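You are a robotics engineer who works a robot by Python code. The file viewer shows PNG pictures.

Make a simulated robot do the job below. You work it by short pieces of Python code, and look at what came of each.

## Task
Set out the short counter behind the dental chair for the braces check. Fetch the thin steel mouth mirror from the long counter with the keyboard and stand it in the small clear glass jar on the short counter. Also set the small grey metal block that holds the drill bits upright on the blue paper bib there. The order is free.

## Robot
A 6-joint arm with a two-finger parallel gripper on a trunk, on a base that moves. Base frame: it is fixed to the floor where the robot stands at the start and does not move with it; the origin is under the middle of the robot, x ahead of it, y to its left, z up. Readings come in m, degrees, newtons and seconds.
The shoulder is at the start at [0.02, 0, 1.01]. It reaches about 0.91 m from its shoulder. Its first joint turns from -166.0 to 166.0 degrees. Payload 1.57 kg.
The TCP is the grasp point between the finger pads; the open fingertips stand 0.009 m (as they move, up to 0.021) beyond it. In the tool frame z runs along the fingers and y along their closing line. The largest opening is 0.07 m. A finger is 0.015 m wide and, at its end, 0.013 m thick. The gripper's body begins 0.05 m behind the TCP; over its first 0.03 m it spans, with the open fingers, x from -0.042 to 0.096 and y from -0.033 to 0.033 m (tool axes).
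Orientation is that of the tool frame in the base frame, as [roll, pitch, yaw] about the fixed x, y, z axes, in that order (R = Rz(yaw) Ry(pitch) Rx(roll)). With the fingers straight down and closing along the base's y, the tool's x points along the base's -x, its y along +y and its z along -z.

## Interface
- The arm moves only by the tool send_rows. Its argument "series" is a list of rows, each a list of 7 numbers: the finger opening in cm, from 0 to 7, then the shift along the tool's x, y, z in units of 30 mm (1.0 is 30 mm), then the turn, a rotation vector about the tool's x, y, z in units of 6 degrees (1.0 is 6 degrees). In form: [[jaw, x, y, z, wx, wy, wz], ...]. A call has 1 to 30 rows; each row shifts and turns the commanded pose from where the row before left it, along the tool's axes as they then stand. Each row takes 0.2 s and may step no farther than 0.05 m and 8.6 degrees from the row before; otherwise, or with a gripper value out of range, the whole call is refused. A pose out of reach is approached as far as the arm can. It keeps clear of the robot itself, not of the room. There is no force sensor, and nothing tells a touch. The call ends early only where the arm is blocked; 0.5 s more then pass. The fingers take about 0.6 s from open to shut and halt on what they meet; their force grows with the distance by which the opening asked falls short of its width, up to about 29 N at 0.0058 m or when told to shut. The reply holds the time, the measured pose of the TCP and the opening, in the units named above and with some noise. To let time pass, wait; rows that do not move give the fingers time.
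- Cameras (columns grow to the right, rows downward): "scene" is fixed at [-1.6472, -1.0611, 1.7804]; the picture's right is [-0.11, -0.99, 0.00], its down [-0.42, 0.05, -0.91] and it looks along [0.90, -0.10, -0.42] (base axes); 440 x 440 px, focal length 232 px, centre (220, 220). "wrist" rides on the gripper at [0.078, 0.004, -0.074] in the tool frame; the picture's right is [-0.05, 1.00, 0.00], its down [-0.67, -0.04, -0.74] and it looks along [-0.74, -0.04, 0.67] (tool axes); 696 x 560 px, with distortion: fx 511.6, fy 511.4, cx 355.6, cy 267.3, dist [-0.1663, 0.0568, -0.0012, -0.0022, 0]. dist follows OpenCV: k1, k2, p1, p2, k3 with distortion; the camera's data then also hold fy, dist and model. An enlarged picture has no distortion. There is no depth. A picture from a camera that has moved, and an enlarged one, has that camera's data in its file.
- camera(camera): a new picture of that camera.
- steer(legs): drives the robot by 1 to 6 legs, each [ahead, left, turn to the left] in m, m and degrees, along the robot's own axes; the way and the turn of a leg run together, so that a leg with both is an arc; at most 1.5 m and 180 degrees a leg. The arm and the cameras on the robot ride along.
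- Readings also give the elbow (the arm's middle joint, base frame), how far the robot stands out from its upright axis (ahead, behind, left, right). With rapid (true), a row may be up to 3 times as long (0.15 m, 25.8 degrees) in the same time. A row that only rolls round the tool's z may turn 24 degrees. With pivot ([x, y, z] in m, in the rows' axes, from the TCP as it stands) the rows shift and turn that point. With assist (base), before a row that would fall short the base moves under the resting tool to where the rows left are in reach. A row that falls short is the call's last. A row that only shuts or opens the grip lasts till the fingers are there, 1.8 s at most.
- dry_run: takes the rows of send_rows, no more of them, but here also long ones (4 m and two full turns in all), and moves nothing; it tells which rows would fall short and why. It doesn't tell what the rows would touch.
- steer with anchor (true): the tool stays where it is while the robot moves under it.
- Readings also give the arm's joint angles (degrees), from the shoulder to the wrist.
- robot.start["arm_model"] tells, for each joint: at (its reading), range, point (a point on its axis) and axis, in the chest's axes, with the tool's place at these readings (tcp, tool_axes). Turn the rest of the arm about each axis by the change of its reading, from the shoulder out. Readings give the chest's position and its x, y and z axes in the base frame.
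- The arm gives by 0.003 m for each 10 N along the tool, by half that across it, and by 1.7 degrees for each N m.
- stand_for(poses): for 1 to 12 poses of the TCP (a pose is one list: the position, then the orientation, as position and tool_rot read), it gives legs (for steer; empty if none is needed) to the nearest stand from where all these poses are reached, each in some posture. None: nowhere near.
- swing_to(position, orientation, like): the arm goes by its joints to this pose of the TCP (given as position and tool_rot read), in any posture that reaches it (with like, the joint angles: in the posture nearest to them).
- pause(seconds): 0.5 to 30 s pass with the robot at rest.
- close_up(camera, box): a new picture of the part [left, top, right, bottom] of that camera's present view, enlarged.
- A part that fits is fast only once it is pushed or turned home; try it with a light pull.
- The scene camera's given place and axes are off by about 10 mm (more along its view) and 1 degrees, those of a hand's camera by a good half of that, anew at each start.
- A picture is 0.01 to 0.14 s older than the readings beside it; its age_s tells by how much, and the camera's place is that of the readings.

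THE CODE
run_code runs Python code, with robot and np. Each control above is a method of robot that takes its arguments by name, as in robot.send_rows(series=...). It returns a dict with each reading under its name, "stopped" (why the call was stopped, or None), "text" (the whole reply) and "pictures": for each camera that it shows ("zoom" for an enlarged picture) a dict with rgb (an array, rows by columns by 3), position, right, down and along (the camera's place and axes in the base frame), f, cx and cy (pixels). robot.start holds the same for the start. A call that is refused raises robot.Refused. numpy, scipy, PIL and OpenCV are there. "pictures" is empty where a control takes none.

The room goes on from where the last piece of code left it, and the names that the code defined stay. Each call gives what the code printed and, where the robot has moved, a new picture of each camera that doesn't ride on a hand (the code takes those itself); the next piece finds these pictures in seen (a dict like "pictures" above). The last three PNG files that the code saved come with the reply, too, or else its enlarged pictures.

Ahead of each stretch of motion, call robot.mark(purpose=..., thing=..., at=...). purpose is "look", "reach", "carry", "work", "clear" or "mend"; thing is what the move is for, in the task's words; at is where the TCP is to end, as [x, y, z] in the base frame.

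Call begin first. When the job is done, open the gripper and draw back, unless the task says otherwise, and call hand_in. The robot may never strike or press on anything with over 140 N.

Request:
begin()

```text
The code runs in /workdir/runs/start0.
time: 0.0
position: [0.2151, -0.2294, 1.1335]
tool_rot: [-180.0, 0.0, 179.9]
opening: 0.0694
joint angles: [49.7, -14.9, 0.0, 117.9, 0.0, 77.0, -49.7]
elbow: [-0.0163, 0.0444, 1.369]
robot x, y, heading: [-0.0005, 0.0021, 0.1]
stands out: [0.366, 0.375, 0.327, 0.328]
chest position: [0.0012, 0.0002, 1.0086]
chest axes: [[1.0, 0.0, -0.0004], [0.0, 1.0, -0.0002], [0.0004, 0.0002, 1.0]]
at 0 s; pictures: scene
```

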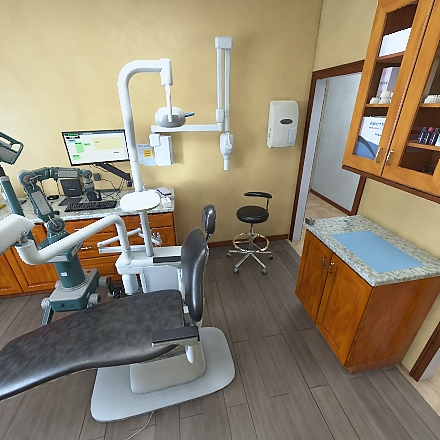

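```python
import json
from PIL import Image
print({k:v for k,v in robot.start.items() if k not in('pictures',)})
def save(p,name,scale=1):
    im=Image.fromarray(np.asarray(p['rgb']).astype(np.uint8))
    if scale!=1: im=im.resize((int(im.width*scale),int(im.height*scale)),Image.LANCZOS)
    im.save(name)
def info(p): return {k:v for k,v in p.items() if k!='rgb'}
r=robot.close_up(camera='scene',box=[0,130,200,330]); p=r['pictures']['zoom']; print(info(p),p['rgb'].shape); save(p,'a.png')
r=robot.close_up(camera='scene',box=[290,180,440,330]); p=r['pictures']['zoom']; print(info(p)); save(p,'b.png')
r=robot.camera(camera='wrist'); p=r['pictures']['wrist']; print(info(p)); save(p,'c.png')
```

```text
{'stopped': None, 'text': 'time: 0.0\nposition: [0.2151, -0.2294, 1.1335]\ntool_rot: [-180.0, 0.0, 179.9]\nopening: 0.0694\njoint angles: [49.7, -14.9, 0.0, 117.9, 0.0, 77.0, -49.7]\nelbow: [-0.0163, 0.0444, 1.369]\nrobot x, y, heading: [-0.0005, 0.0021, 0.1]\nstands out: [0.366, 0.375, 0.327, 0.328]\nchest position: [0.0012, 0.0002, 1.0086]\nchest axes: [[1.0, 0.0, -0.0004], [0.0, 1.0, -0.0002], [0.0004, 0.0002, 1.0]]', 'time': 0.0, 'position': [0.2151, -0.2294, 1.1335], 'tool_rot': [-180.0, 0.0, 179.9], 'opening': 0.0694, 'joint angles': [49.7, -14.9, 0.0, 117.9, 0.0, 77.0, -49.7], 'elbow': [-0.0163, 0.0444, 1.369], 'robot x, y, heading': [-0.0005, 0.0021, 0.1], 'stands out': [0.366, 0.375, 0.327, 0.328], 'chest position': [0.0012, 0.0002, 1.0086], 'chest axes': [[1.0, 0.0, -0.0004], [0.0, 1.0, -0.0002], [0.0004, 0.0002, 1.0]], 'arm_model': {'at': [49.66, -14.88, 0.0, 117.89, -0.01, 76.98, -49.66], 'range': [[-164.0, 164.0], [-84.0, 118.0], [0.0, 0.0], [2.0, 147.0], [-164.0, 164.0], [-115.0, 115.0], [-172.0, 172.0]], 'point': [[0.0197, -0.0002, -0.1664], [0.0196, -0.0002, 0.0011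], [0.0015, 0.021, 0.1061], [-0.0169, 0.0426, 0.3609], [0.0609, -0.049, 0.3722], [0.2144, -0.2297, 0.3174], [0.2144, -0.2297, 0.2474]], 'axis': [[0.0004, 0.0002, -1.0], [0.7622, 0.6474, 0.0004], [0.0, 0.0, 0.0], [0.7622, 0.6474, 0.0004], [0.6308, -0.7425, -0.2252], [0.7622, 0.6474, 0.0003], [0.0003, 0.0001, -1.0]], 'slides': [False, False, False, False, False, False, False], 'tcp': [0.2144, -0.2297, 0.1263], 'tool_axes': [[-1.0, 0.0, -0.0003], [0.0, 1.0, 0.0001], [0.0003, 0.0001, -1.0]]}}
{'position': array([-1.6472, -1.0611,  1.7804]), 'right': array([-0.1149, -0.9934,  0.    ]), 'down': array([-0.4206,  0.0487, -0.9059]), 'along': array([ 0.8999, -0.1041, -0.4234]), 'f': 510.1, 'cx': 484.0, 'cy': 198.0, 'age_s': 0.068} (440, 440, 3)
{'position': array([-1.6472, -1.0611,  1.7804]), 'right': array([-0.1149, -0.9934,  0.    ]), 'down': array([-0.4206,  0.0487, -0.9059]), 'along': array([ 0.8999, -0.1041, -0.4234]), 'f': 680.1, 'cx': -205.3, 'cy': 117.3, 'age_s': 0.068}
{'position': array([ 0.1358, -0.225 ,  1.2083]), 'right': array([ 5.290e-02,  9.986e-01, -9.000e-04]), 'down': array([ 0.6665, -0.0346,  0.7447]), 'along': array([ 0.7436, -0.04  , -0.6674]), 'f': 511.6, 'cx': 355.6, 'cy': 267.3, 'fy': 511.4, 'dist': array([-0.1663,  0.0568, -0.0012, -0.0022,  0.    ]), 'model': 'radial', 'age_s': 0.048}
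at 0 s; pictures: a.png, b.png, c.png
```

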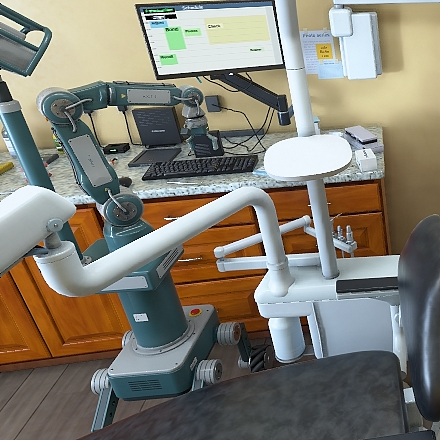

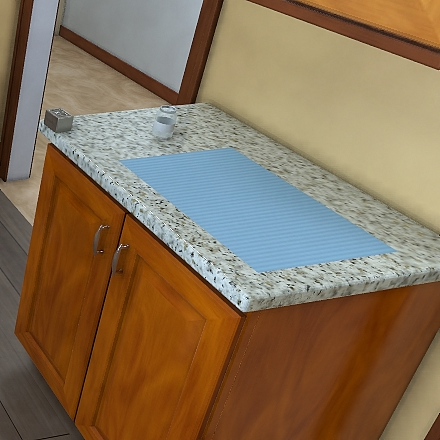

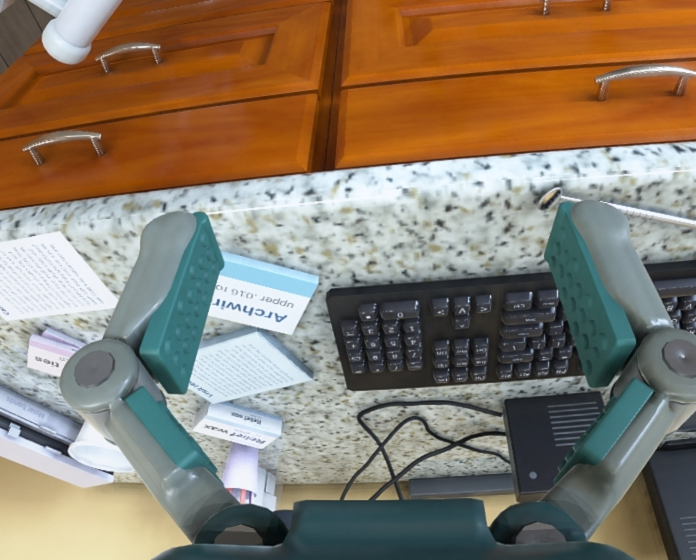

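```python
def zoom(cam,box,name,scale=2):
    r=robot.close_up(camera=cam,box=box); p=r['pictures']['zoom']; save(p,name,scale); return p
zs1=zoom('scene',[55,185,128,258],'a.png'); print(info(zs1))
zs2=zoom('scene',[295,200,368,273],'b.png'); print(info(zs2))
zw=zoom('wrist',[500,120,696,280],'c.png',1); print(info(zw),zw['rgb'].shape)
w0=robot.camera(camera='wrist')['pictures']['wrist']
s0=robot.camera(camera='scene')['pictures']['scene']
```

```text
{'position': array([-1.6472, -1.0611,  1.7804]), 'right': array([-0.1149, -0.9934,  0.    ]), 'down': array([-0.4206,  0.0487, -0.9059]), 'along': array([ 0.8999, -0.1041, -0.4234]), 'f': 1397.6, 'cx': 994.5, 'cy': 211.0, 'age_s': 0.068}
{'position': array([-1.6472, -1.0611,  1.7804]), 'right': array([-0.1149, -0.9934,  0.    ]), 'down': array([-0.4206,  0.0487, -0.9059]), 'along': array([ 0.8999, -0.1041, -0.4234]), 'f': 1397.6, 'cx': -452.1, 'cy': 120.5, 'age_s': 0.068}
{'position': array([ 0.1358, -0.225 ,  1.2083]), 'right': array([ 5.290e-02,  9.986e-01, -9.000e-04]), 'down': array([ 0.6665, -0.0346,  0.7447]), 'along': array([ 0.7436, -0.04  , -0.6674]), 'f': 1575.7, 'cx': -451.8, 'cy': 506.4, 'age_s': 0.048} (562, 696, 3)
at 0 s; pictures: a.png, b.png, c.png
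```

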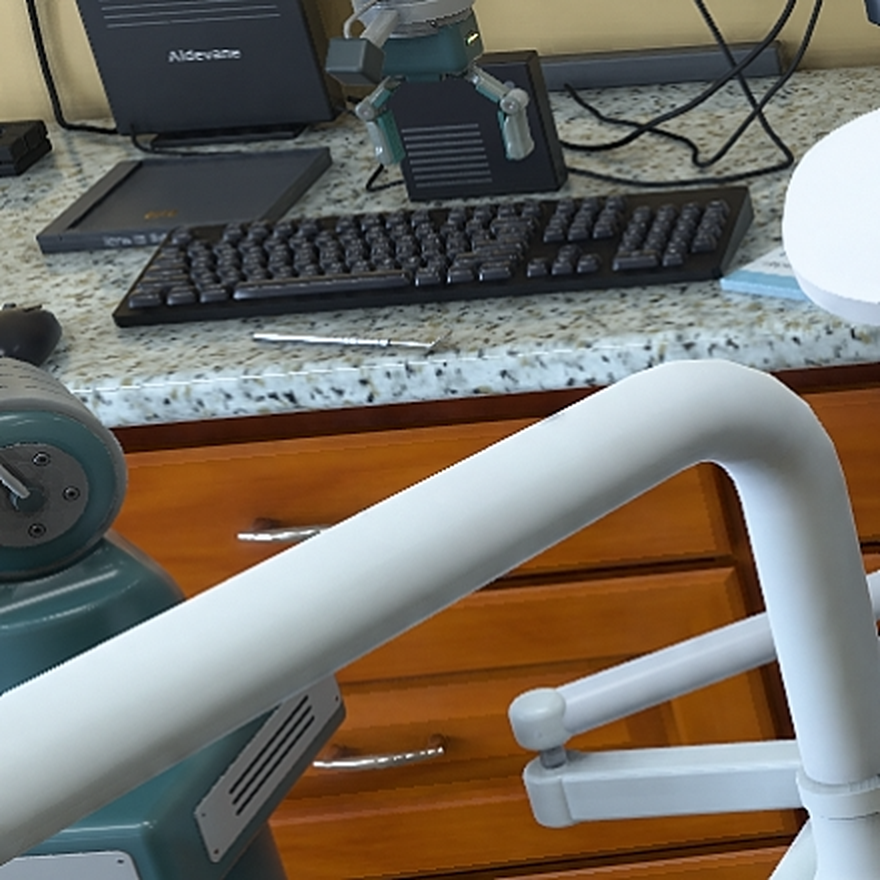

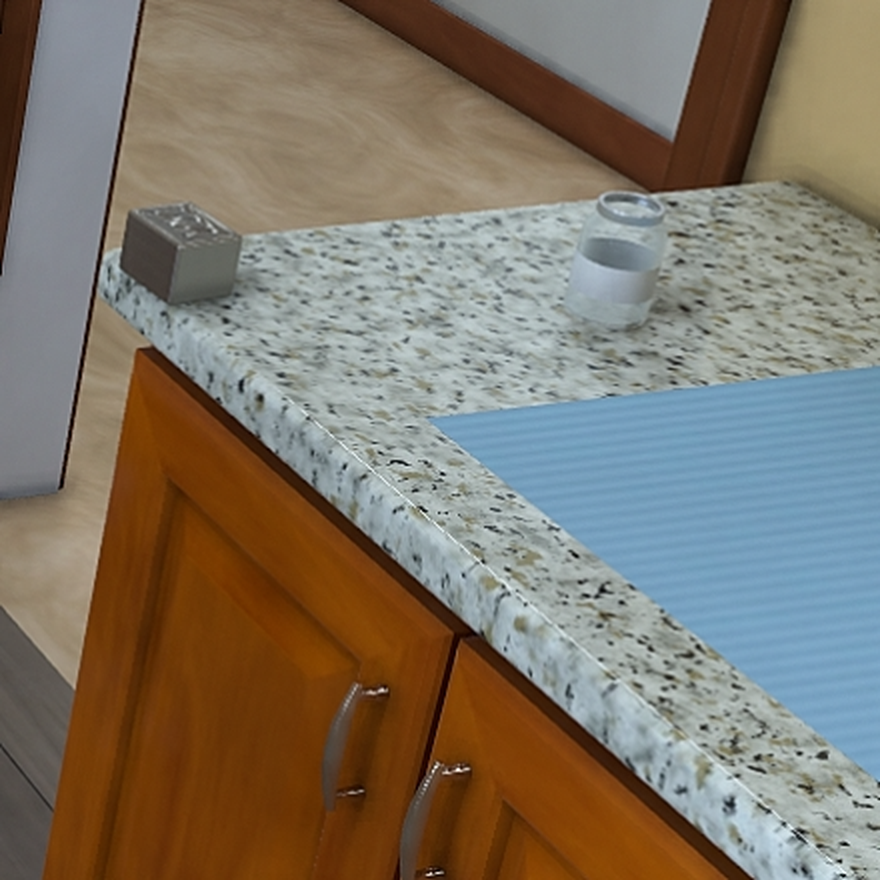

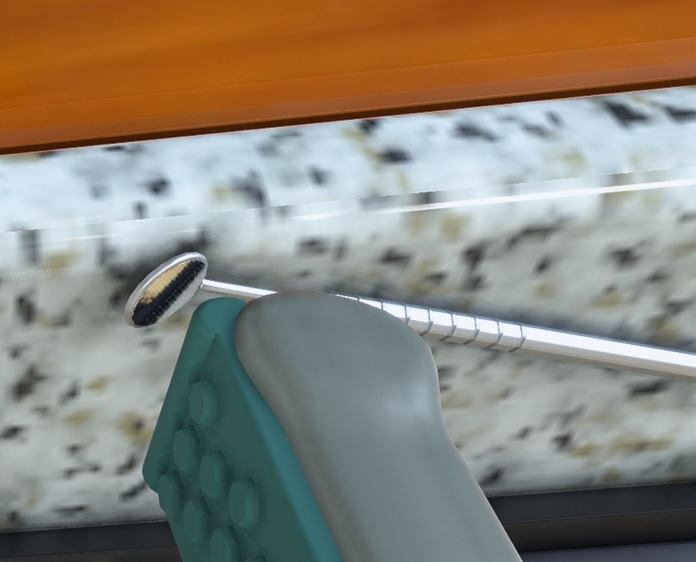

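```python
import cv2
from scipy.spatial.transform import Rotation as Rot
np.set_printoptions(precision=4,suppress=True)
def ray(p,u,v):
    if 'dist' in p and p.get('dist') is not None:
        K=np.array([[p['f'],0,p['cx']],[0,p.get('fy',p['f']),p['cy']],[0,0,1]])
        x,y=cv2.undistortPointsIter(np.array([[[u,v]]],float),K,np.array(p['dist'],float),None,None,(3,100,1e-9))[0,0]
    else:
        x=(u-p['cx'])/p['f']; y=(v-p['cy'])/p['f']
    d=x*np.array(p['right'])+y*np.array(p['down'])+np.array(p['along'])
    return np.array(p['position'],float),d/np.linalg.norm(d)
def onz(p,u,v,z):
    o,d=ray(p,u,v); return o+d*(z-o[2])/d[2]
def tri(*rs):
    A=np.zeros((3,3));b=np.zeros(3)
    for o,d in rs:
        M=np.eye(3)-np.outer(d,d);A+=M;b+=M@o
    x=np.linalg.solve(A,b)
    return x,[float(np.linalg.norm(np.cross(x-o,d))) for o,d in rs]
def proj(p,X):
    X=np.atleast_2d(X)-np.array(p['position'])
    c=np.stack([X@p['right'],X@p['down'],X@p['along']],1)
    if 'dist' in p and p.get('dist') is not None:
        K=np.array([[p['f'],0,p['cx']],[0,p.get('fy',p['f']),p['cy']],[0,0,1]])
        return cv2.projectPoints(c,np.zeros(3),np.zeros(3),K,np.array(p['dist'],float))[0][:,0]
    return np.stack([p['cx']+p['f']*c[:,0]/c[:,2],p['cy']+p['f']*c[:,1]/c[:,2]],1)
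print('head',tri(ray(zs1,218,172),ray(zw,166,290)))
print('kbd front right',tri(ray(zs1,724/2,279/2),ray(w0,327,290)))
print('kbd back right',tri(ray(zs1,750/2,187/2),ray(w0,348,390)))
for z in (0.84,0.86,0.88,0.9):
    print(z,onz(zs1,218,172,z),onz(zs1,126,168,z),onz(zw,166,290,z),onz(zw,696,362,z))
    print('   block',onz(zs2,85,151,z),'jar',onz(zs2,305,157,z))
print(proj(zs1,[0.2151,-0.2294,1.1335])*2)
zs3=zoom('scene',[0,170,260,430],'a.png',2)
zs4=zoom('scene',[180,160,440,420],'b.png',2)
```

```text
head (array([ 0.3563, -0.1264,  0.9616]), [0.016179893091879484, 0.016179893091879272])
kbd front right (array([ 0.5071, -0.2844,  0.9266]), [0.0231781285637086, 0.023178128563708367])
kbd back right (array([ 0.6691, -0.2698,  0.9439]), [0.02153900311087971, 0.021539003110879768])
0.84 [ 0.657  -0.0065  0.84  ] [0.6929 0.1556 0.84  ] [ 0.4576 -0.0546  0.84  ] [0.4965 0.1204 0.84  ]
   block [ 0.1492 -2.0898  0.84  ] jar [ 0.0917 -2.4094  0.84  ]
0.86 [ 0.608  -0.0289  0.86  ] [0.6431 0.1297 0.86  ] [ 0.4401 -0.0638  0.86  ] [0.4769 0.1017 0.86  ]
   block [ 0.111 -2.068  0.86 ] jar [ 0.0547 -2.3807  0.86  ]
0.88 [ 0.559  -0.0514  0.88  ] [0.5934 0.1038 0.88  ] [ 0.4227 -0.0731  0.88  ] [0.4573 0.0829 0.88  ]
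   block [ 0.0728 -2.0461  0.88  ] jar [ 0.0178 -2.352   0.88  ]
0.9 [ 0.51   -0.0738  0.9   ] [0.5436 0.0779 0.9   ] [ 0.4052 -0.0824  0.9   ] [0.4377 0.0642 0.9   ]
   block [ 0.0346 -2.0242  0.9   ] jar [-0.0192 -2.3234  0.9   ]
[[428.4942 186.8372]]
at 0 s; pictures: a.png, b.png
```

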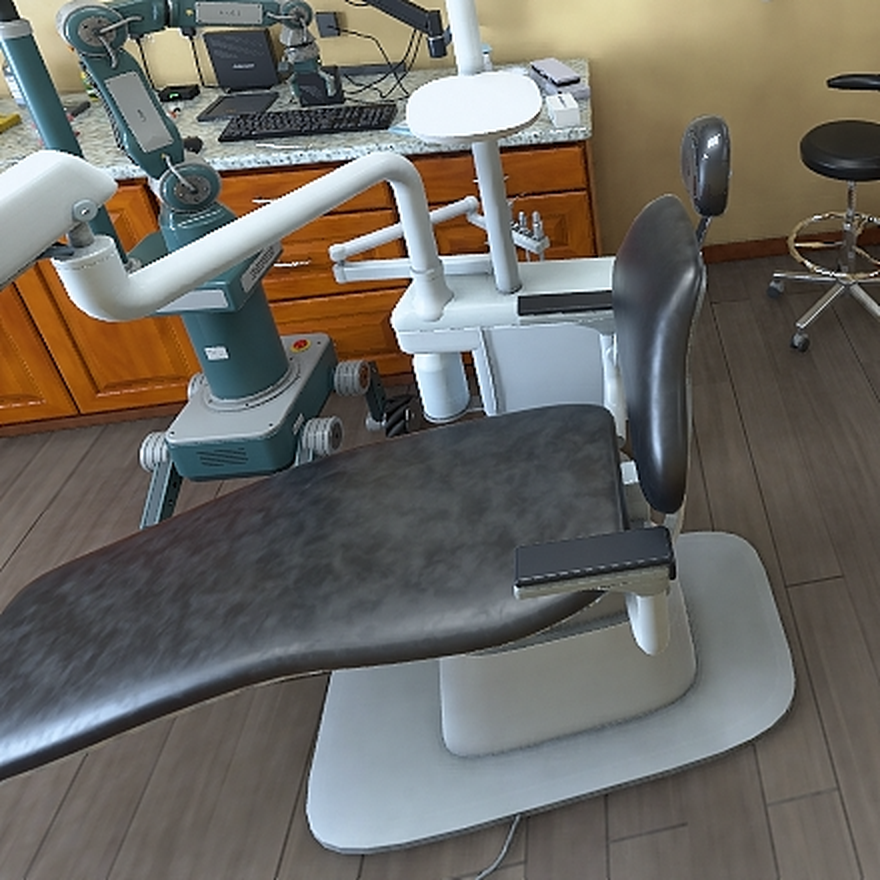

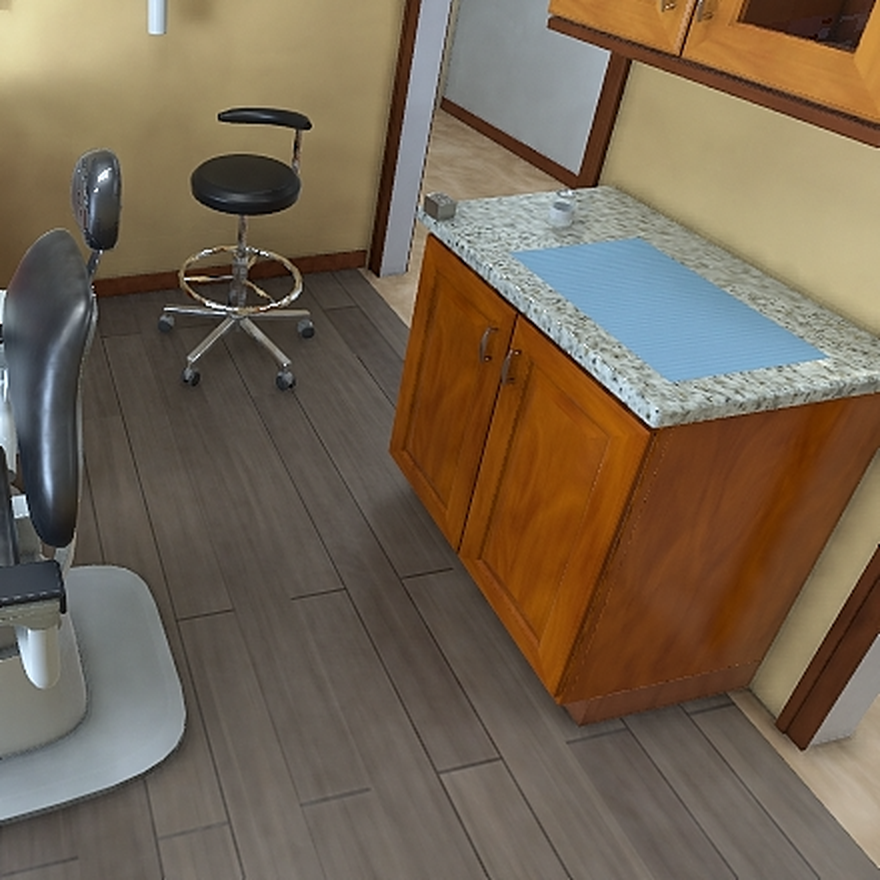

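```python
def mosaic(n=4):
    S=440//n; out=np.zeros((440*n,440*n,3),np.uint8)
    for i in range(n):
        for j in range(n):
            p=robot.close_up(camera='scene',box=[j*S,i*S,(j+1)*S,(i+1)*S])['pictures']['zoom']
            out[i*440:(i+1)*440,j*440:(j+1)*440]=p['rgb']
            if i==0 and j==0: q=dict(p)
    q['rgb']=out
    return q
M0=mosaic(); print(info(M0))
save(M0,'a.png')
def topdown(p,z,xr=(-2.2,1.6),yr=(-3.2,1.6),ppm=250,name='b.png'):
    xs=np.arange(xr[1],xr[0],-1/ppm); ys=np.arange(yr[1],yr[0],-1/ppm)
    X,Y=np.meshgrid(xs,ys,indexing='ij')
    P=np.stack([X.ravel(),Y.ravel(),np.full(X.size,z)],1)
    uv=proj(p,P).reshape(X.shape+(2,)).astype(np.float32)
    dep=((P-p['position'])@p['along']).reshape(X.shape)
    uv[dep<=0]=-10
    im=cv2.remap(np.ascontiguousarray(p['rgb']),uv[...,0]-.5,uv[...,1]-.5,cv2.INTER_LINEAR)
    st=0.5 if ppm<600 else (0.1 if ppm<3000 else 0.02)
    for x in np.arange(np.ceil(xr[0]/st)*st,xr[1],st):
        r=int((xr[1]-x)*ppm); cv2.line(im,(0,r),(im.shape[1],r),(255,255,0),1); cv2.putText(im,'%.2f'%x,(2,r-2),0,0.4,(255,0,0),1)
    for y in np.arange(np.ceil(yr[0]/st)*st,yr[1],st):
        c=int((yr[1]-y)*ppm); cv2.line(im,(c,0),(c,im.shape[0]),(255,255,0),1); cv2.putText(im,'%.2f'%y,(c+2,12),0,0.4,(255,0,0),1)
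    Image.fromarray(im).save(name)
topdown(M0,0)
```

```text
{'position': array([-1.6472, -1.0611,  1.7804]), 'right': array([-0.1149, -0.9934,  0.    ]), 'down': array([-0.4206,  0.0487, -0.9059]), 'along': array([ 0.8999, -0.1041, -0.4234]), 'f': 927.5, 'cx': 880.0, 'cy': 880.0, 'age_s': 0.068}
at 0 s; pictures: a.png, b.png
```

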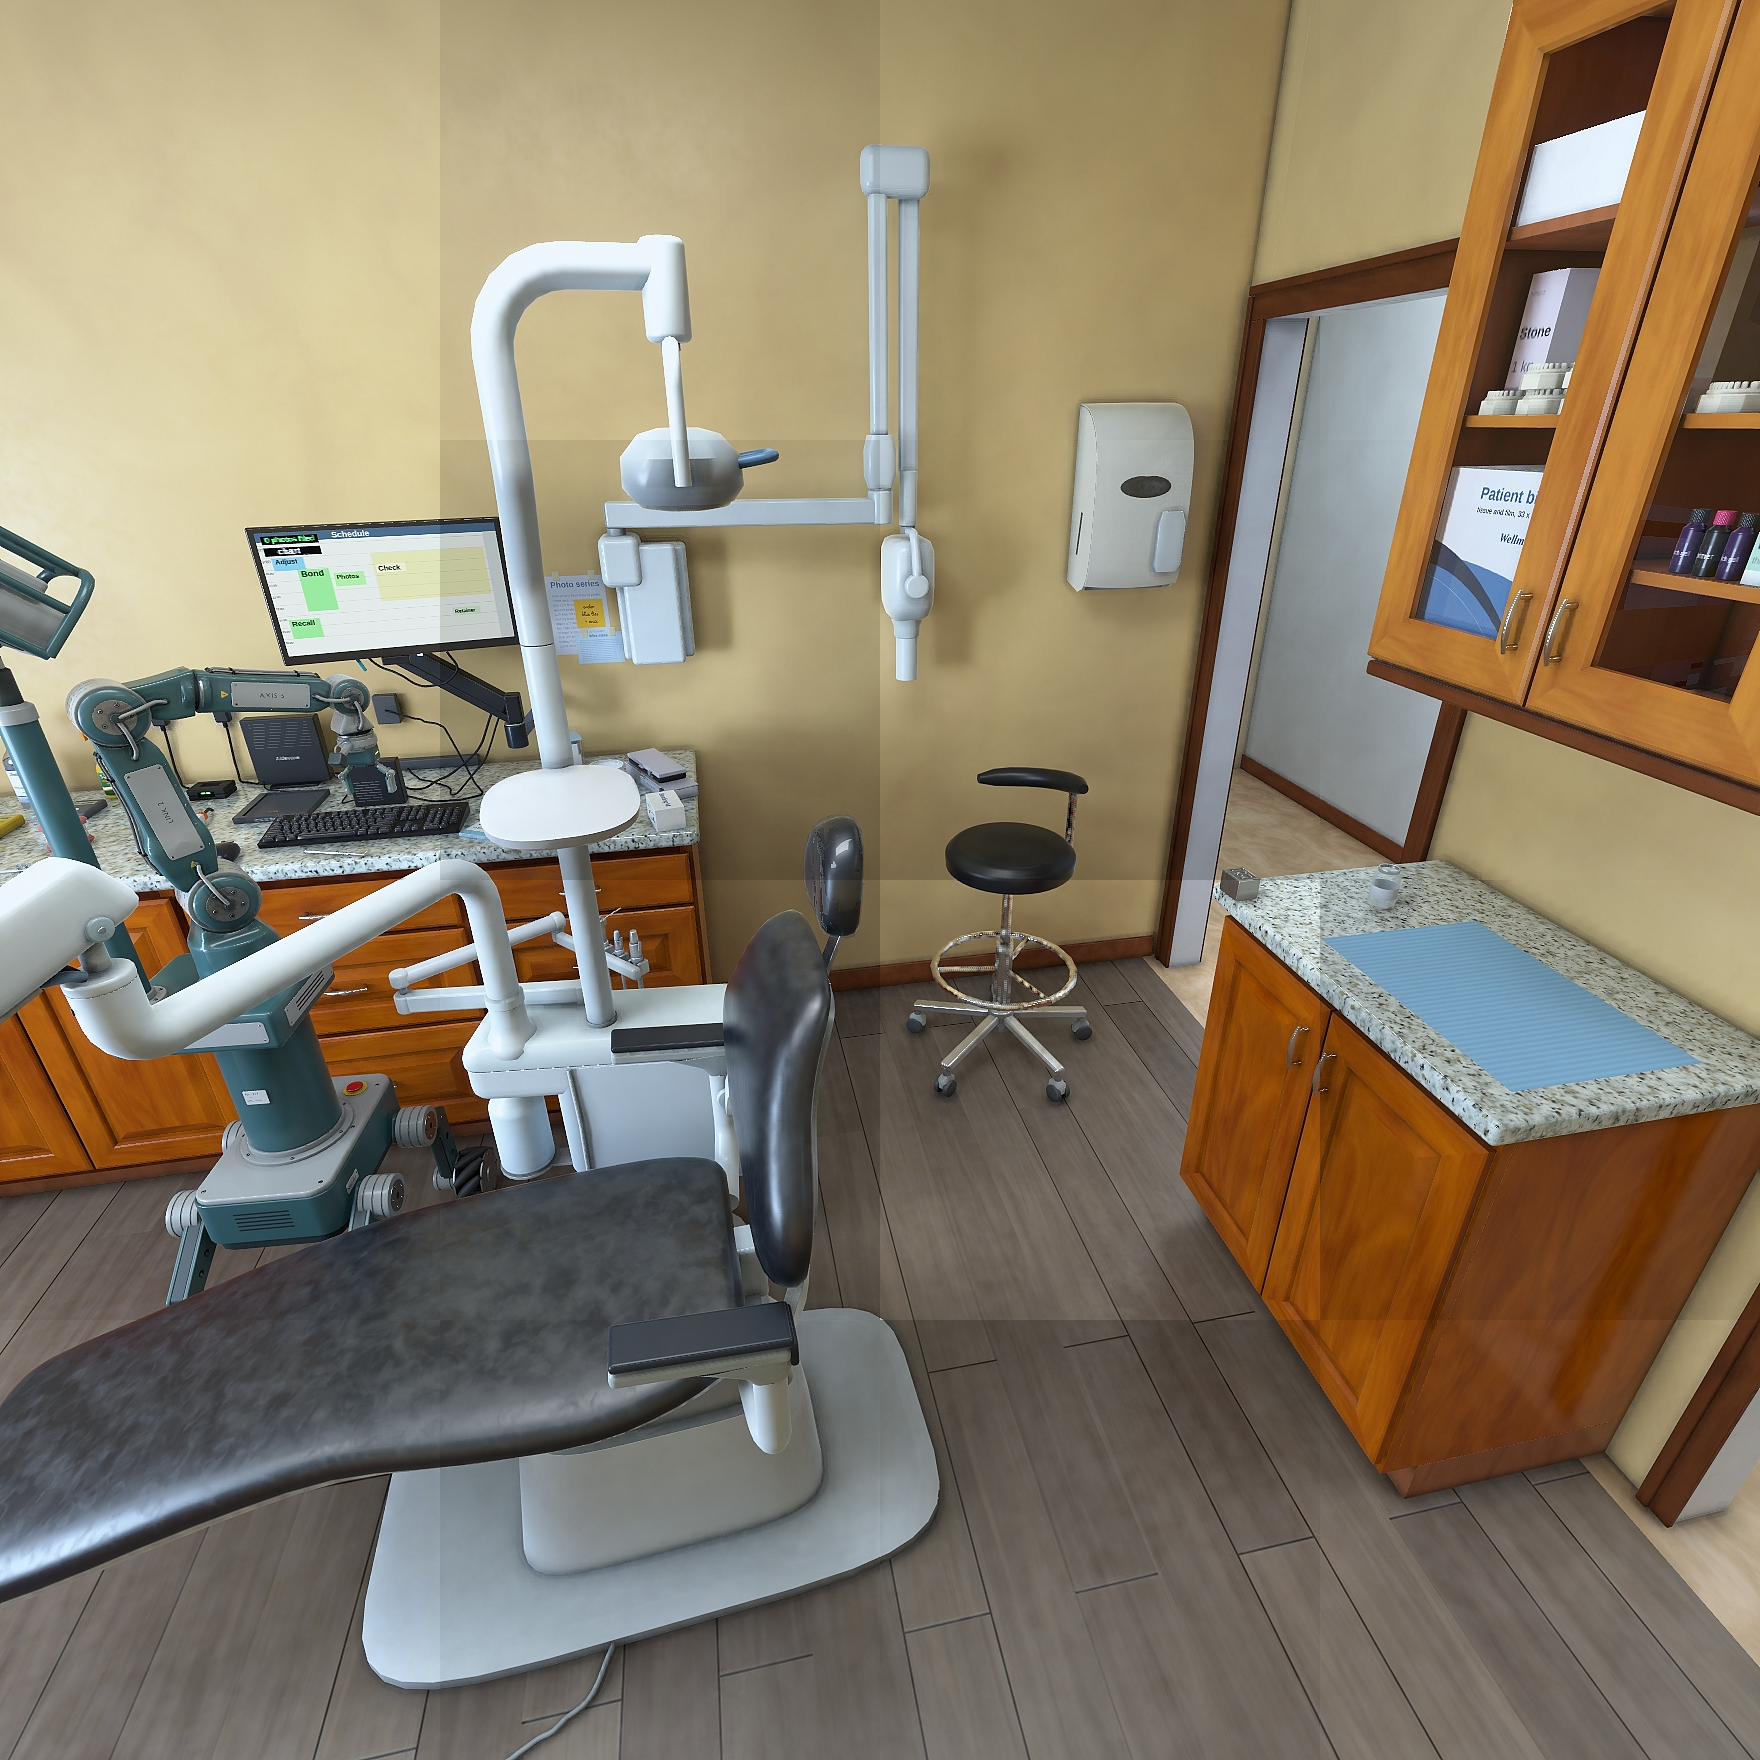

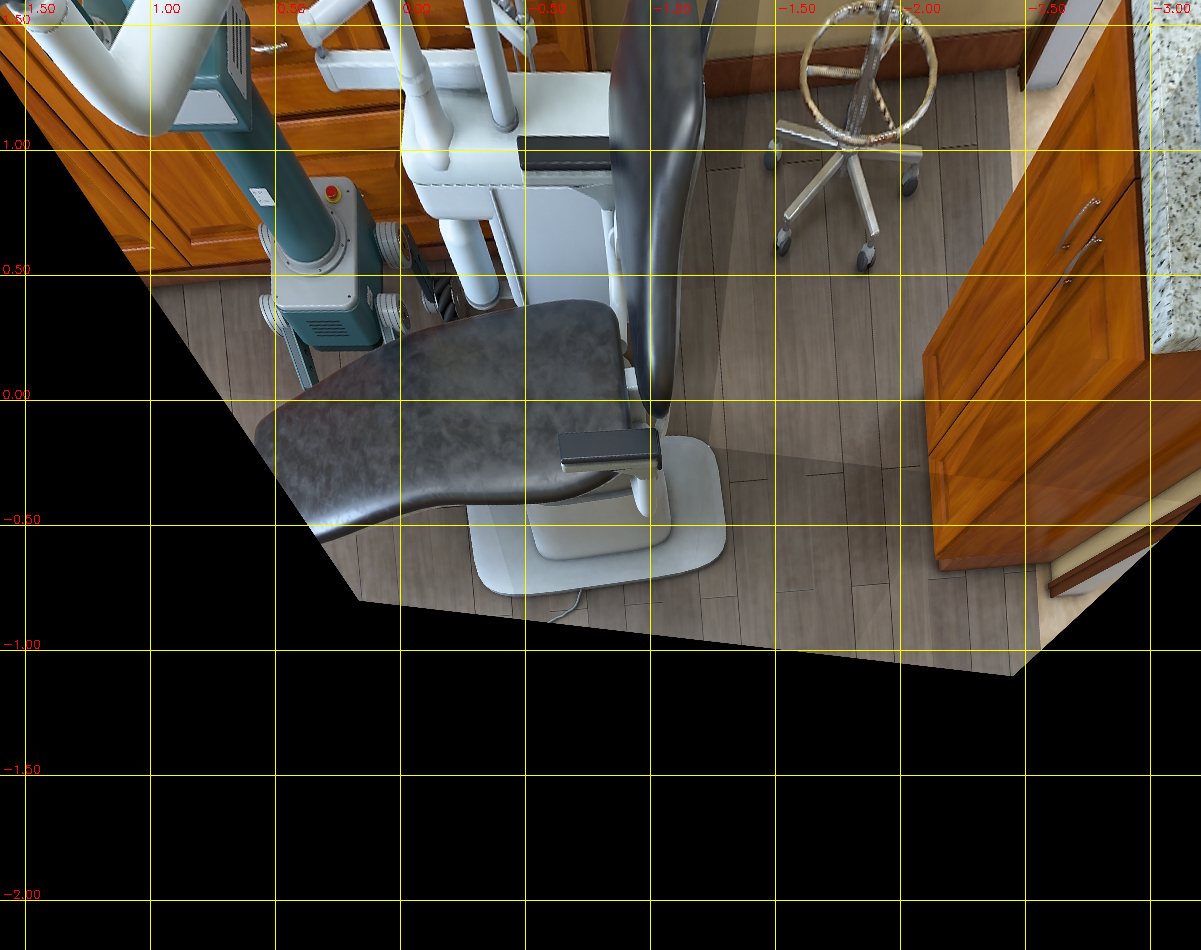

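```python
zw2=zoom('wrist',[0,0,200,161],'a.png',1)
zs5=zoom('scene',[92,210,172,290],'b.png',2)
def corr(p,R):
    q=dict(p)
    for k in('right','down','along'): q[k]=R@np.array(p[k])
    return q
o,d=ray(zs1,455/2,160/2); t=np.array([0.2151,-0.2294,1.1245])-o; t/=np.linalg.norm(t)
Rc=Rot.from_rotvec(np.cross(d,t)).as_matrix(); print(np.degrees(np.cross(d,t)))
Z1=corr(zs1,Rc); MM=corr(M0,Rc)
print('head',tri(ray(Z1,218,172),ray(zw,166,290)))
print('kbd front right',tri(ray(Z1,724/2,279/2),ray(w0,327,290)))
print('kbd back right',tri(ray(Z1,750/2,187/2),ray(w0,348,390)))
print('handle L',tri(ray(MM,303,918),ray(w0,680,72)))
print('arm joint',tri(ray(MM,400,975),ray(w0,65,45)),tri(ray(MM,558,920),ray(w0,65,45)))
```

```text
[-0.1119  0.6331  0.4852]
head (array([ 0.3943, -0.0956,  0.9149]), [0.006700354243787372, 0.0067003542437872165])
kbd front right (array([ 0.5072, -0.2751,  0.909 ]), [0.006167541282475232, 0.006167541282474983])
kbd back right (array([ 0.6506, -0.2622,  0.9351]), [0.003676845648738772, 0.0036768456487383996])
handle L (array([0.3539, 0.0555, 0.7834]), [0.00868861906035411, 0.008688619060354036])
arm joint (array([ 0.1674, -0.3279,  0.8489]), [0.1327687417415855, 0.13276874174158562]) (array([ 0.3196, -0.5171,  0.7554]), [0.008746793747736228, 0.008746793747736212])
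at 0 s; pictures: a.png, b.png
```

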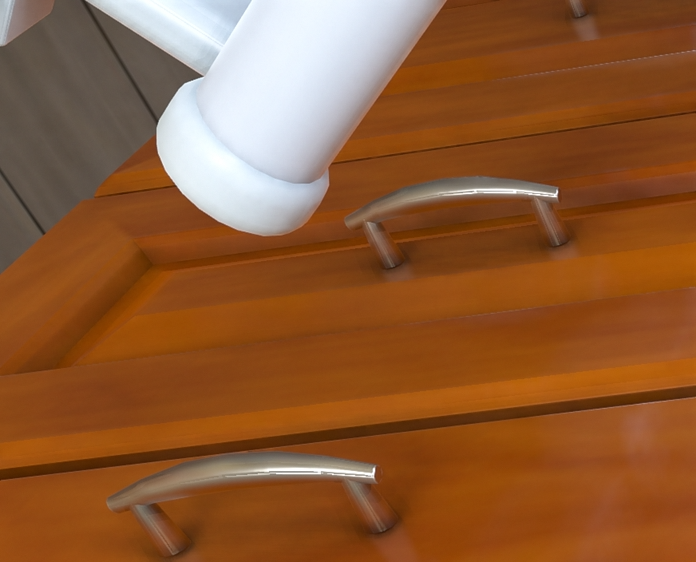

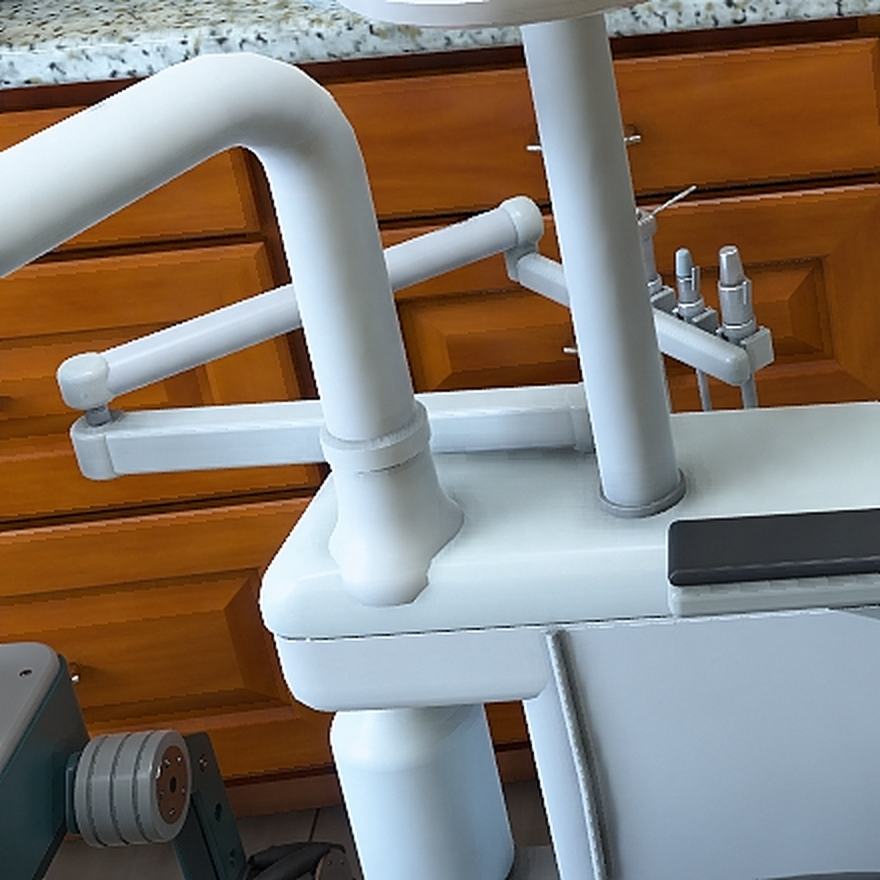

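```python
def RM(rpy): return Rot.from_euler('xyz',rpy,degrees=True).as_matrix()
def rpy(R): return Rot.from_matrix(R).as_euler('xyz',degrees=True)
def readings(n=6):
    rs=[robot.camera(camera='wrist') for _ in range(n)]
    P=np.mean([r['position'] for r in rs],0); R=Rot.from_euler('xyz',[r['tool_rot'] for r in rs],degrees=True).mean().as_matrix()
    return P,R,rs
def snap(n=3):
    P,R,rs=readings()
    tiles=[]
    for i in range(n):
        for j in range(n):
            r=robot.close_up(camera='wrist',box=[int(j*696/n),int(i*560/n),int((j+1)*696/n),int((i+1)*560/n)])
            tiles.append(r['pictures']['zoom'])
    w=rs[-1]['pictures']['wrist']
    return dict(P=P,R=R,w=w,tiles=tiles,open=np.mean([r['opening'] for r in rs]),base=np.mean([r['robot x, y, heading'] for r in rs],0),rs=rs)
def show(r):
    for k in('stopped','time','position','tool_rot','opening','joint angles','elbow','robot x, y, heading','stands out'): print(k,r.get(k),end=' | ')
    print()
def Rdown(xdir):
    x=np.array([xdir[0],xdir[1],0.]);x/=np.linalg.norm(x);z=np.array([0,0,-1.]);return np.stack([x,np.cross(z,x),z],1)
def plan(P0,R0,wps,jaw0,jaw1=None,v=0.04,w=8.0,ease=True):
    # wps: list of (P,R); a smooth path through them
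    from scipy.spatial.transform import Slerp
    from scipy.interpolate import PchipInterpolator
    Ps=[np.array(P0,float)]+[np.array(p,float) for p,_ in wps]; Rs=Rot.from_matrix([R0]+[r for _,r in wps])
    c=[0]
    for i in range(1,len(Ps)):
        c.append(c[-1]+max(np.linalg.norm(Ps[i]-Ps[i-1])/v,np.degrees((Rs[i-1].inv()*Rs[i]).magnitude())/w,1e-3))
    c=np.array(c); fp=PchipInterpolator(c,np.array(Ps)) if len(Ps)>2 else (lambda s: Ps[0]+(Ps[1]-Ps[0])*s/c[-1]); fr=Slerp(c,Rs)
    n=max(1,int(np.ceil(c[-1])))
    while True:
        wt=np.ones(n)
        if ease and n>=4: wt[0]=0.55;wt[-1]=0.4;wt[-2]=0.8
        s=np.clip(np.cumsum(wt)/wt.sum()*c[-1],0,c[-1])
        rows=[];P,R=Ps[0],R0;ok=True
        for k,si in enumerate(s):
            Pn=fp(si);Rn=fr(si).as_matrix()
            d=R.T@(Pn-P);rv=np.degrees(Rot.from_matrix(R.T@Rn).as_rotvec())
            if np.linalg.norm(d)>min(0.049,v*1.2) or np.linalg.norm(rv)>min(8.5,w*1.1): ok=False
            j=jaw0 if jaw1 is None else jaw0+(jaw1-jaw0)*min(1,(k+1)/max(1,n*0.6))
            rows.append([float(j)]+list(map(float,d/0.03))+list(map(float,rv/6)));P,R=Pn,Rn
        if ok: return rows
        n+=1
S0=snap()
print(S0['P'],rpy(S0['R']),np.std([r['position'] for r in S0['rs']],0),np.std([r['tool_rot'] for r in S0['rs']],0))
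for t in S0['tiles'][:2]: print(info(t))
head=onz(zw,166,290,0.915); e=onz(zw,696,362,0.911); n0=onz(zw,205,286,0.913)
a=n0-e;a[2]=0;a/=np.linalg.norm(a);print(head,e,a)
Rg=Rdown(a)
P1=np.array([0.385,-0.115,1.04])
rows=plan(S0['P'],S0['R'],[(P1,Rg)],7,3.5)
print(len(rows)); print(robot.dry_run(series=rows)['text'])
```

```text
Traceback (most recent call last):
  File "code6", line 44, in <module>
    S0=snap()
  File "code6", line 8, in snap
    P,R,rs=readings()
           ~~~~~~~~^^
  File "code6", line 5, in readings
    P=np.mean([r['position'] for r in rs],0); R=Rot.from_euler('xyz',[r['tool_rot'] for r in rs],degrees=True).mean().as_matrix()
               ~^^^^^^^^^^^^
KeyError: 'position'
at 0 s; pictures: none, as the robot has not moved
```

```python
r=robot.camera(camera='wrist'); print(r.keys(), r['text'])
for i in range(4):
    p=robot.camera(camera='wrist')['pictures']['wrist']; print(p['position'],p['right'],p['down'],p['along'])
print([m for m in dir(robot) if not m.startswith('_')])
```

```text
dict_keys(['stopped', 'text', 'taken', 'pictures']) taken
[ 0.1358 -0.225   1.2083] [ 0.0529  0.9986 -0.0009] [ 0.6665 -0.0346  0.7447] [ 0.7436 -0.04   -0.6674]
[ 0.1358 -0.225   1.2083] [ 0.0529  0.9986 -0.0009] [ 0.6665 -0.0346  0.7447] [ 0.7436 -0.04   -0.6674]
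[ 0.1358 -0.225   1.2083] [ 0.0529  0.9986 -0.0009] [ 0.6665 -0.0346  0.7447] [ 0.7436 -0.04   -0.6674]
[ 0.1358 -0.225   1.2083] [ 0.0529  0.9986 -0.0009] [ 0.6665 -0.0346  0.7447] [ 0.7436 -0.04   -0.6674]
['Refused', 'start']
at 0 s; pictures: none, as the robot has not moved
```

```python
last=robot.start
def cur(): return np.array(last['position']),RM(last['tool_rot'])
def snap(n=3):
    P,R=cur()
    w=robot.camera(camera='wrist')['pictures']['wrist']
    tiles=[]
    for i in range(n):
        for j in range(n):
            r=robot.close_up(camera='wrist',box=[int(j*696/n),int(i*560/n),int((j+1)*696/n),int((i+1)*560/n)])
            tiles.append(r['pictures']['zoom'])
    return dict(P=P,R=R,w=w,tiles=tiles,open=last['opening'],base=last['robot x, y, heading'])
def send(rows,**k):
    global last
    last=robot.send_rows(series=rows,**k); show(last); return last
S0=snap()
for t in S0['tiles'][:2]: print(info(t))
head=onz(zw,166,290,0.915); e=onz(zw,696,362,0.911); n0=onz(zw,205,286,0.913)
a=n0-e;a[2]=0;a/=np.linalg.norm(a);print(head,e,a)
Rg=Rdown(a)
P1=np.array([0.385,-0.115,1.04])
rows=plan(*cur(),[(P1,Rg)],7,3.5)
print(len(rows)); print(robot.dry_run(series=rows)['text'])
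```

```text
{'position': array([ 0.1358, -0.225 ,  1.2083]), 'right': array([ 0.0529,  0.9986, -0.0009]), 'down': array([ 0.6665, -0.0346,  0.7447]), 'along': array([ 0.7436, -0.04  , -0.6674]), 'f': 1322.5, 'cx': 1019.2, 'cy': 770.7, 'age_s': 0.048}
{'position': array([ 0.1358, -0.225 ,  1.2083]), 'right': array([ 0.0529,  0.9986, -0.0009]), 'down': array([ 0.6665, -0.0346,  0.7447]), 'along': array([ 0.7436, -0.04  , -0.6674]), 'f': 1437.0, 'cx': 369.2, 'cy': 791.0, 'age_s': 0.048}
[ 0.3921 -0.0893  0.915 ] [0.4269 0.0538 0.911 ] [-0.247 -0.969  0.   ]
11
every row is in reach
at 0 s; pictures: scene, 048_zoom.png, 049_zoom.png, 050_zoom.png
```

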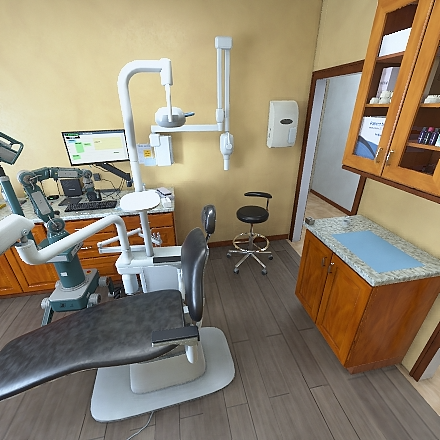

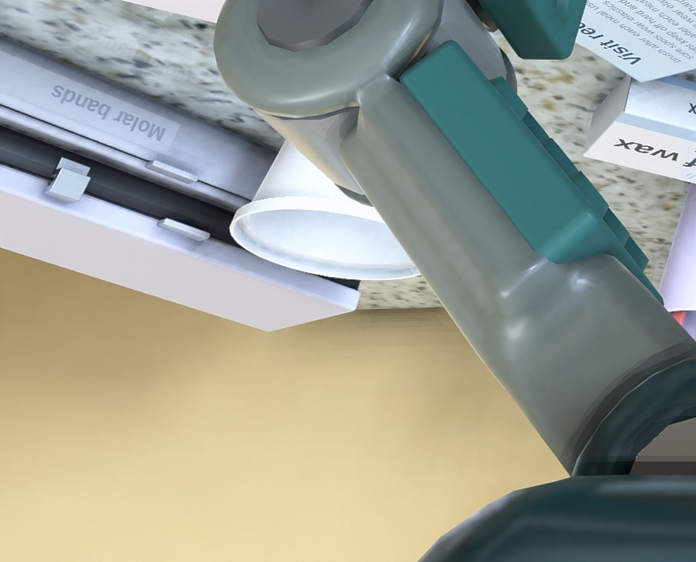

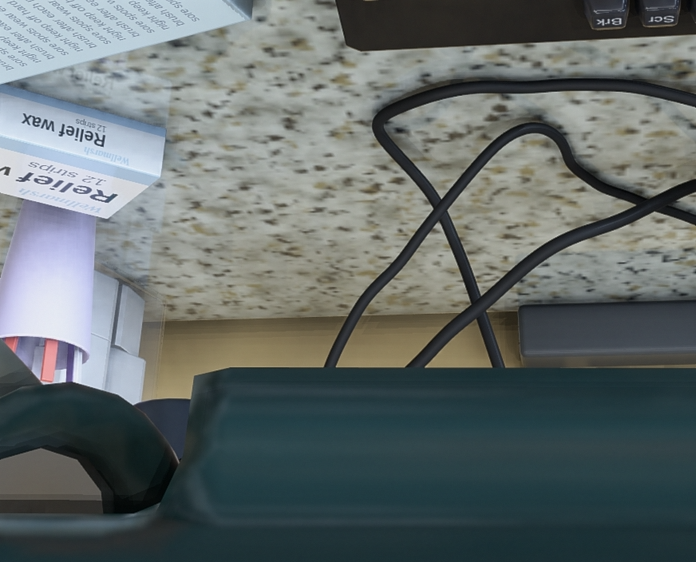

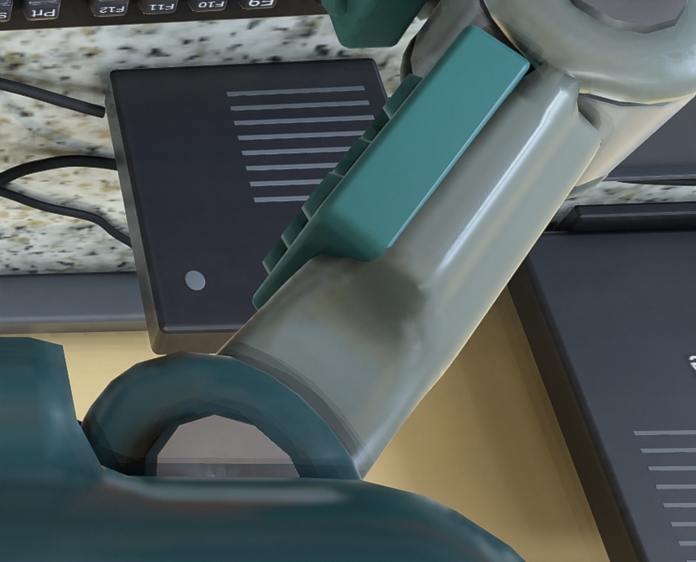

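```python
robot.mark(purpose='reach',thing='thin steel mouth mirror',at=[0.408,-0.027,0.93])
P1=np.array([0.387,-0.108,1.03])
send(plan(*cur(),[(P1,Rg)],7,3.5))
S1=snap(); save(S1['w'],'a.png'); print(info(S1['w']))
save(S1['tiles'][1],'b.png'); save(S1['tiles'][4],'c.png')
```

```text
stopped None | time 3.3 | position [0.386, -0.1086, 1.0305] | tool_rot [179.8, -0.2, -104.2] | opening 0.035 | joint angles [16.5, 2.4, 0.0, 117.7, -0.2, 60.0, -92.2] | elbow [0.0706, -0.0137, 1.3707] | robot x, y, heading [-0.0005, 0.0021, 0.1] | stands out [0.439, 0.374, 0.327, 0.328] | 
{'position': array([ 0.3648, -0.1827,  1.1041]), 'right': array([-0.9548,  0.2972,  0.0047]), 'down': array([0.2024, 0.6383, 0.7427]), 'along': array([ 0.2177,  0.7101, -0.6697]), 'f': 511.6, 'cx': 355.6, 'cy': 267.3, 'fy': 511.4, 'dist': array([-0.1663,  0.0568, -0.0012, -0.0022,  0.    ]), 'model': 'radial', 'age_s': 0.053}
at 3 s; pictures: scene, a.png, b.png, c.png
```

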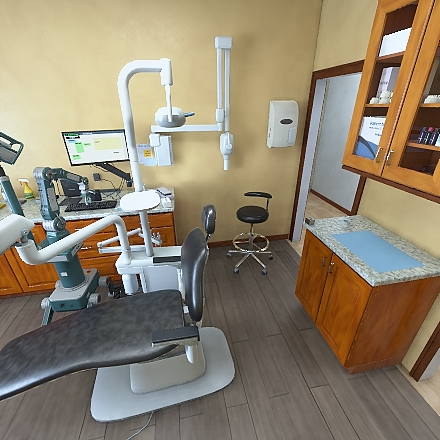

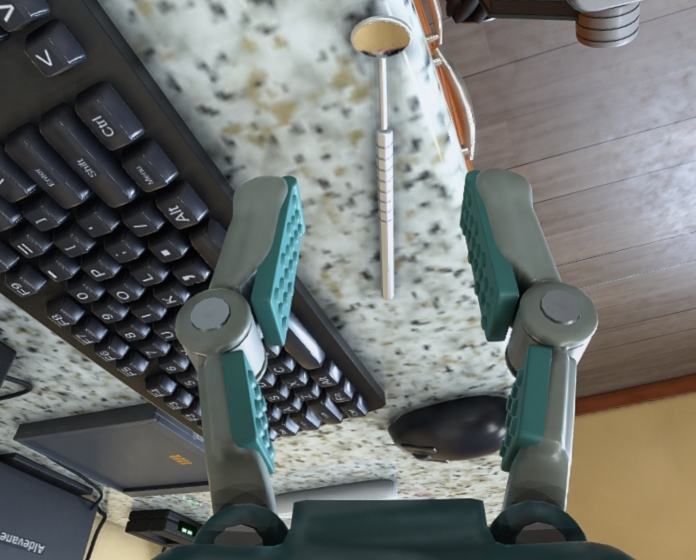

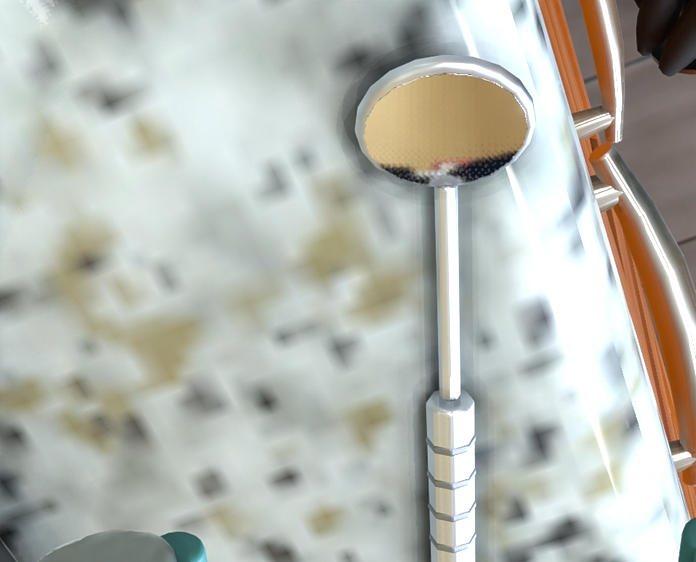

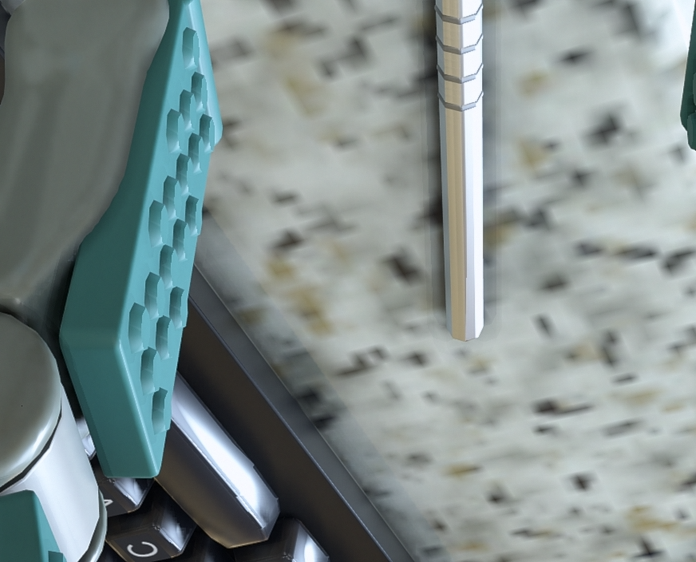

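```python
T1=S1['tiles'][1];T4=S1['tiles'][4]
print('neck',tri(ray(T1,446,186),ray(zw,205,286)))
print('head',tri(ray(T1,446,121),ray(zw,166,290)))
print('ring',tri(ray(T4,461,105),ray(zw,522,337)))
def rect(S,z,xr,yr,ppm):
    xs=np.arange(xr[1],xr[0],-1/ppm); ys=np.arange(yr[1],yr[0],-1/ppm)
    X,Y=np.meshgrid(xs,ys,indexing='ij')
    P=np.stack([X.ravel(),Y.ravel(),np.full(X.size,z)],1)
    out=np.zeros(X.shape+(3,),np.uint8)
    for p in S['tiles']:
        uv=proj(p,P).reshape(X.shape+(2,)).astype(np.float32)
        dep=((P-p['position'])@p['along']).reshape(X.shape)
        h,w=p['rgb'].shape[:2]
        m=(dep>0)&(uv[...,0]>.5)&(uv[...,0]<w-.5)&(uv[...,1]>.5)&(uv[...,1]<h-.5)
        im=cv2.remap(np.ascontiguousarray(p['rgb']),uv[...,0]-.5,uv[...,1]-.5,cv2.INTER_LINEAR)
        out[m]=im[m]
    return out
xr=(0.36,0.54);yr=(-0.2,0.1);ppm=3000
A=rect(S0,0.908,xr,yr,ppm);B=rect(S1,0.908,xr,yr,ppm)
Image.fromarray(np.vstack([A,B])).save('a.png')
def matches(Sa,Sb,z,xr,yr,ppm,maxd=0.02):
    A=rect(Sa,z,xr,yr,ppm);B=rect(Sb,z,xr,yr,ppm)
    sift=cv2.SIFT_create(contrastThreshold=0.02)
    ka,da=sift.detectAndCompute(cv2.cvtColor(A,cv2.COLOR_RGB2GRAY),None);kb,db=sift.detectAndCompute(cv2.cvtColor(B,cv2.COLOR_RGB2GRAY),None)
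    ms=[m for m,n in cv2.BFMatcher().knnMatch(da,db,k=2) if m.distance<0.8*n.distance]
    pa=np.array([ka[m.queryIdx].pt for m in ms]);pb=np.array([kb[m.trainIdx].pt for m in ms])
    k=np.linalg.norm(pa-pb,axis=1)<maxd*ppm;pa=pa[k];pb=pb[k]
    H,inl=cv2.findHomography(pa,pb,cv2.RANSAC,2.0);inl=inl.ravel()>0
    f=lambda p:np.stack([xr[1]-p[:,1]/ppm,yr[1]-p[:,0]/ppm,np.full(len(p),z)],1)
    return f(pa[inl]),f(pb[inl])
Xa,Xb=matches(S0,S1,0.908,xr,yr,ppm);print(len(Xa),(Xa-Xb).mean(0))
def unit(v): return v/np.linalg.norm(v,axis=-1,keepdims=True)
oa=S0['w']['position'];ob=S1['w']['position']
for xa,xb in list(zip(Xa,Xb))[::max(1,len(Xa)//12)]: print(tri((oa,unit(xa-oa)),(ob,unit(xb-ob))))
```

```text
neck (array([ 0.3796, -0.0927,  0.926 ]), [0.006381949910994763, 0.006381949910994749])
head (array([ 0.3771, -0.1029,  0.9302]), [0.005967533986595695, 0.005967533986595743])
ring (array([ 0.4013, -0.0096,  0.9218]), [0.0056949763857569256, 0.0056949763857567885])
49 [0.0133 0.0137 0.    ]
(array([0.3889, 0.016 , 0.9191]), [0.005743742135965124, 0.005743742135965164])
(array([0.3778, 0.0082, 0.9195]), [0.005697378446377322, 0.005697378446377373])
(array([ 0.3821, -0.0068,  0.9194]), [0.005799150046489107, 0.005799150046489099])
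(array([ 0.3744, -0.0129,  0.9198]), [0.005715824017238517, 0.0057158240172384776])
(array([ 0.3681, -0.0163,  0.9198]), [0.005753650223496974, 0.005753650223496857])
(array([ 0.3821, -0.0207,  0.9201]), [0.0057057730965627395, 0.005705773096562955])
(array([ 0.3744, -0.0612,  0.9209]), [0.005820523350101204, 0.005820523350101157])
(array([ 0.4437, -0.1039,  0.9237]), [0.006080928704160867, 0.006080928704160819])
(array([ 0.4555, -0.1073,  0.9249]), [0.006042464828567054, 0.006042464828567027])
(array([ 0.4186, -0.1111,  0.9235]), [0.006023399333062229, 0.00602339933306222])
(array([ 0.421 , -0.1218,  0.9247]), [0.005856502115560313, 0.005856502115560299])
(array([ 0.4314, -0.125 ,  0.9254]), [0.005885433133280851, 0.0058854331332808115])
(array([ 0.4556, -0.1388,  0.9287]), [0.005726878158246296, 0.005726878158246295])
at 3 s; pictures: a.png
```

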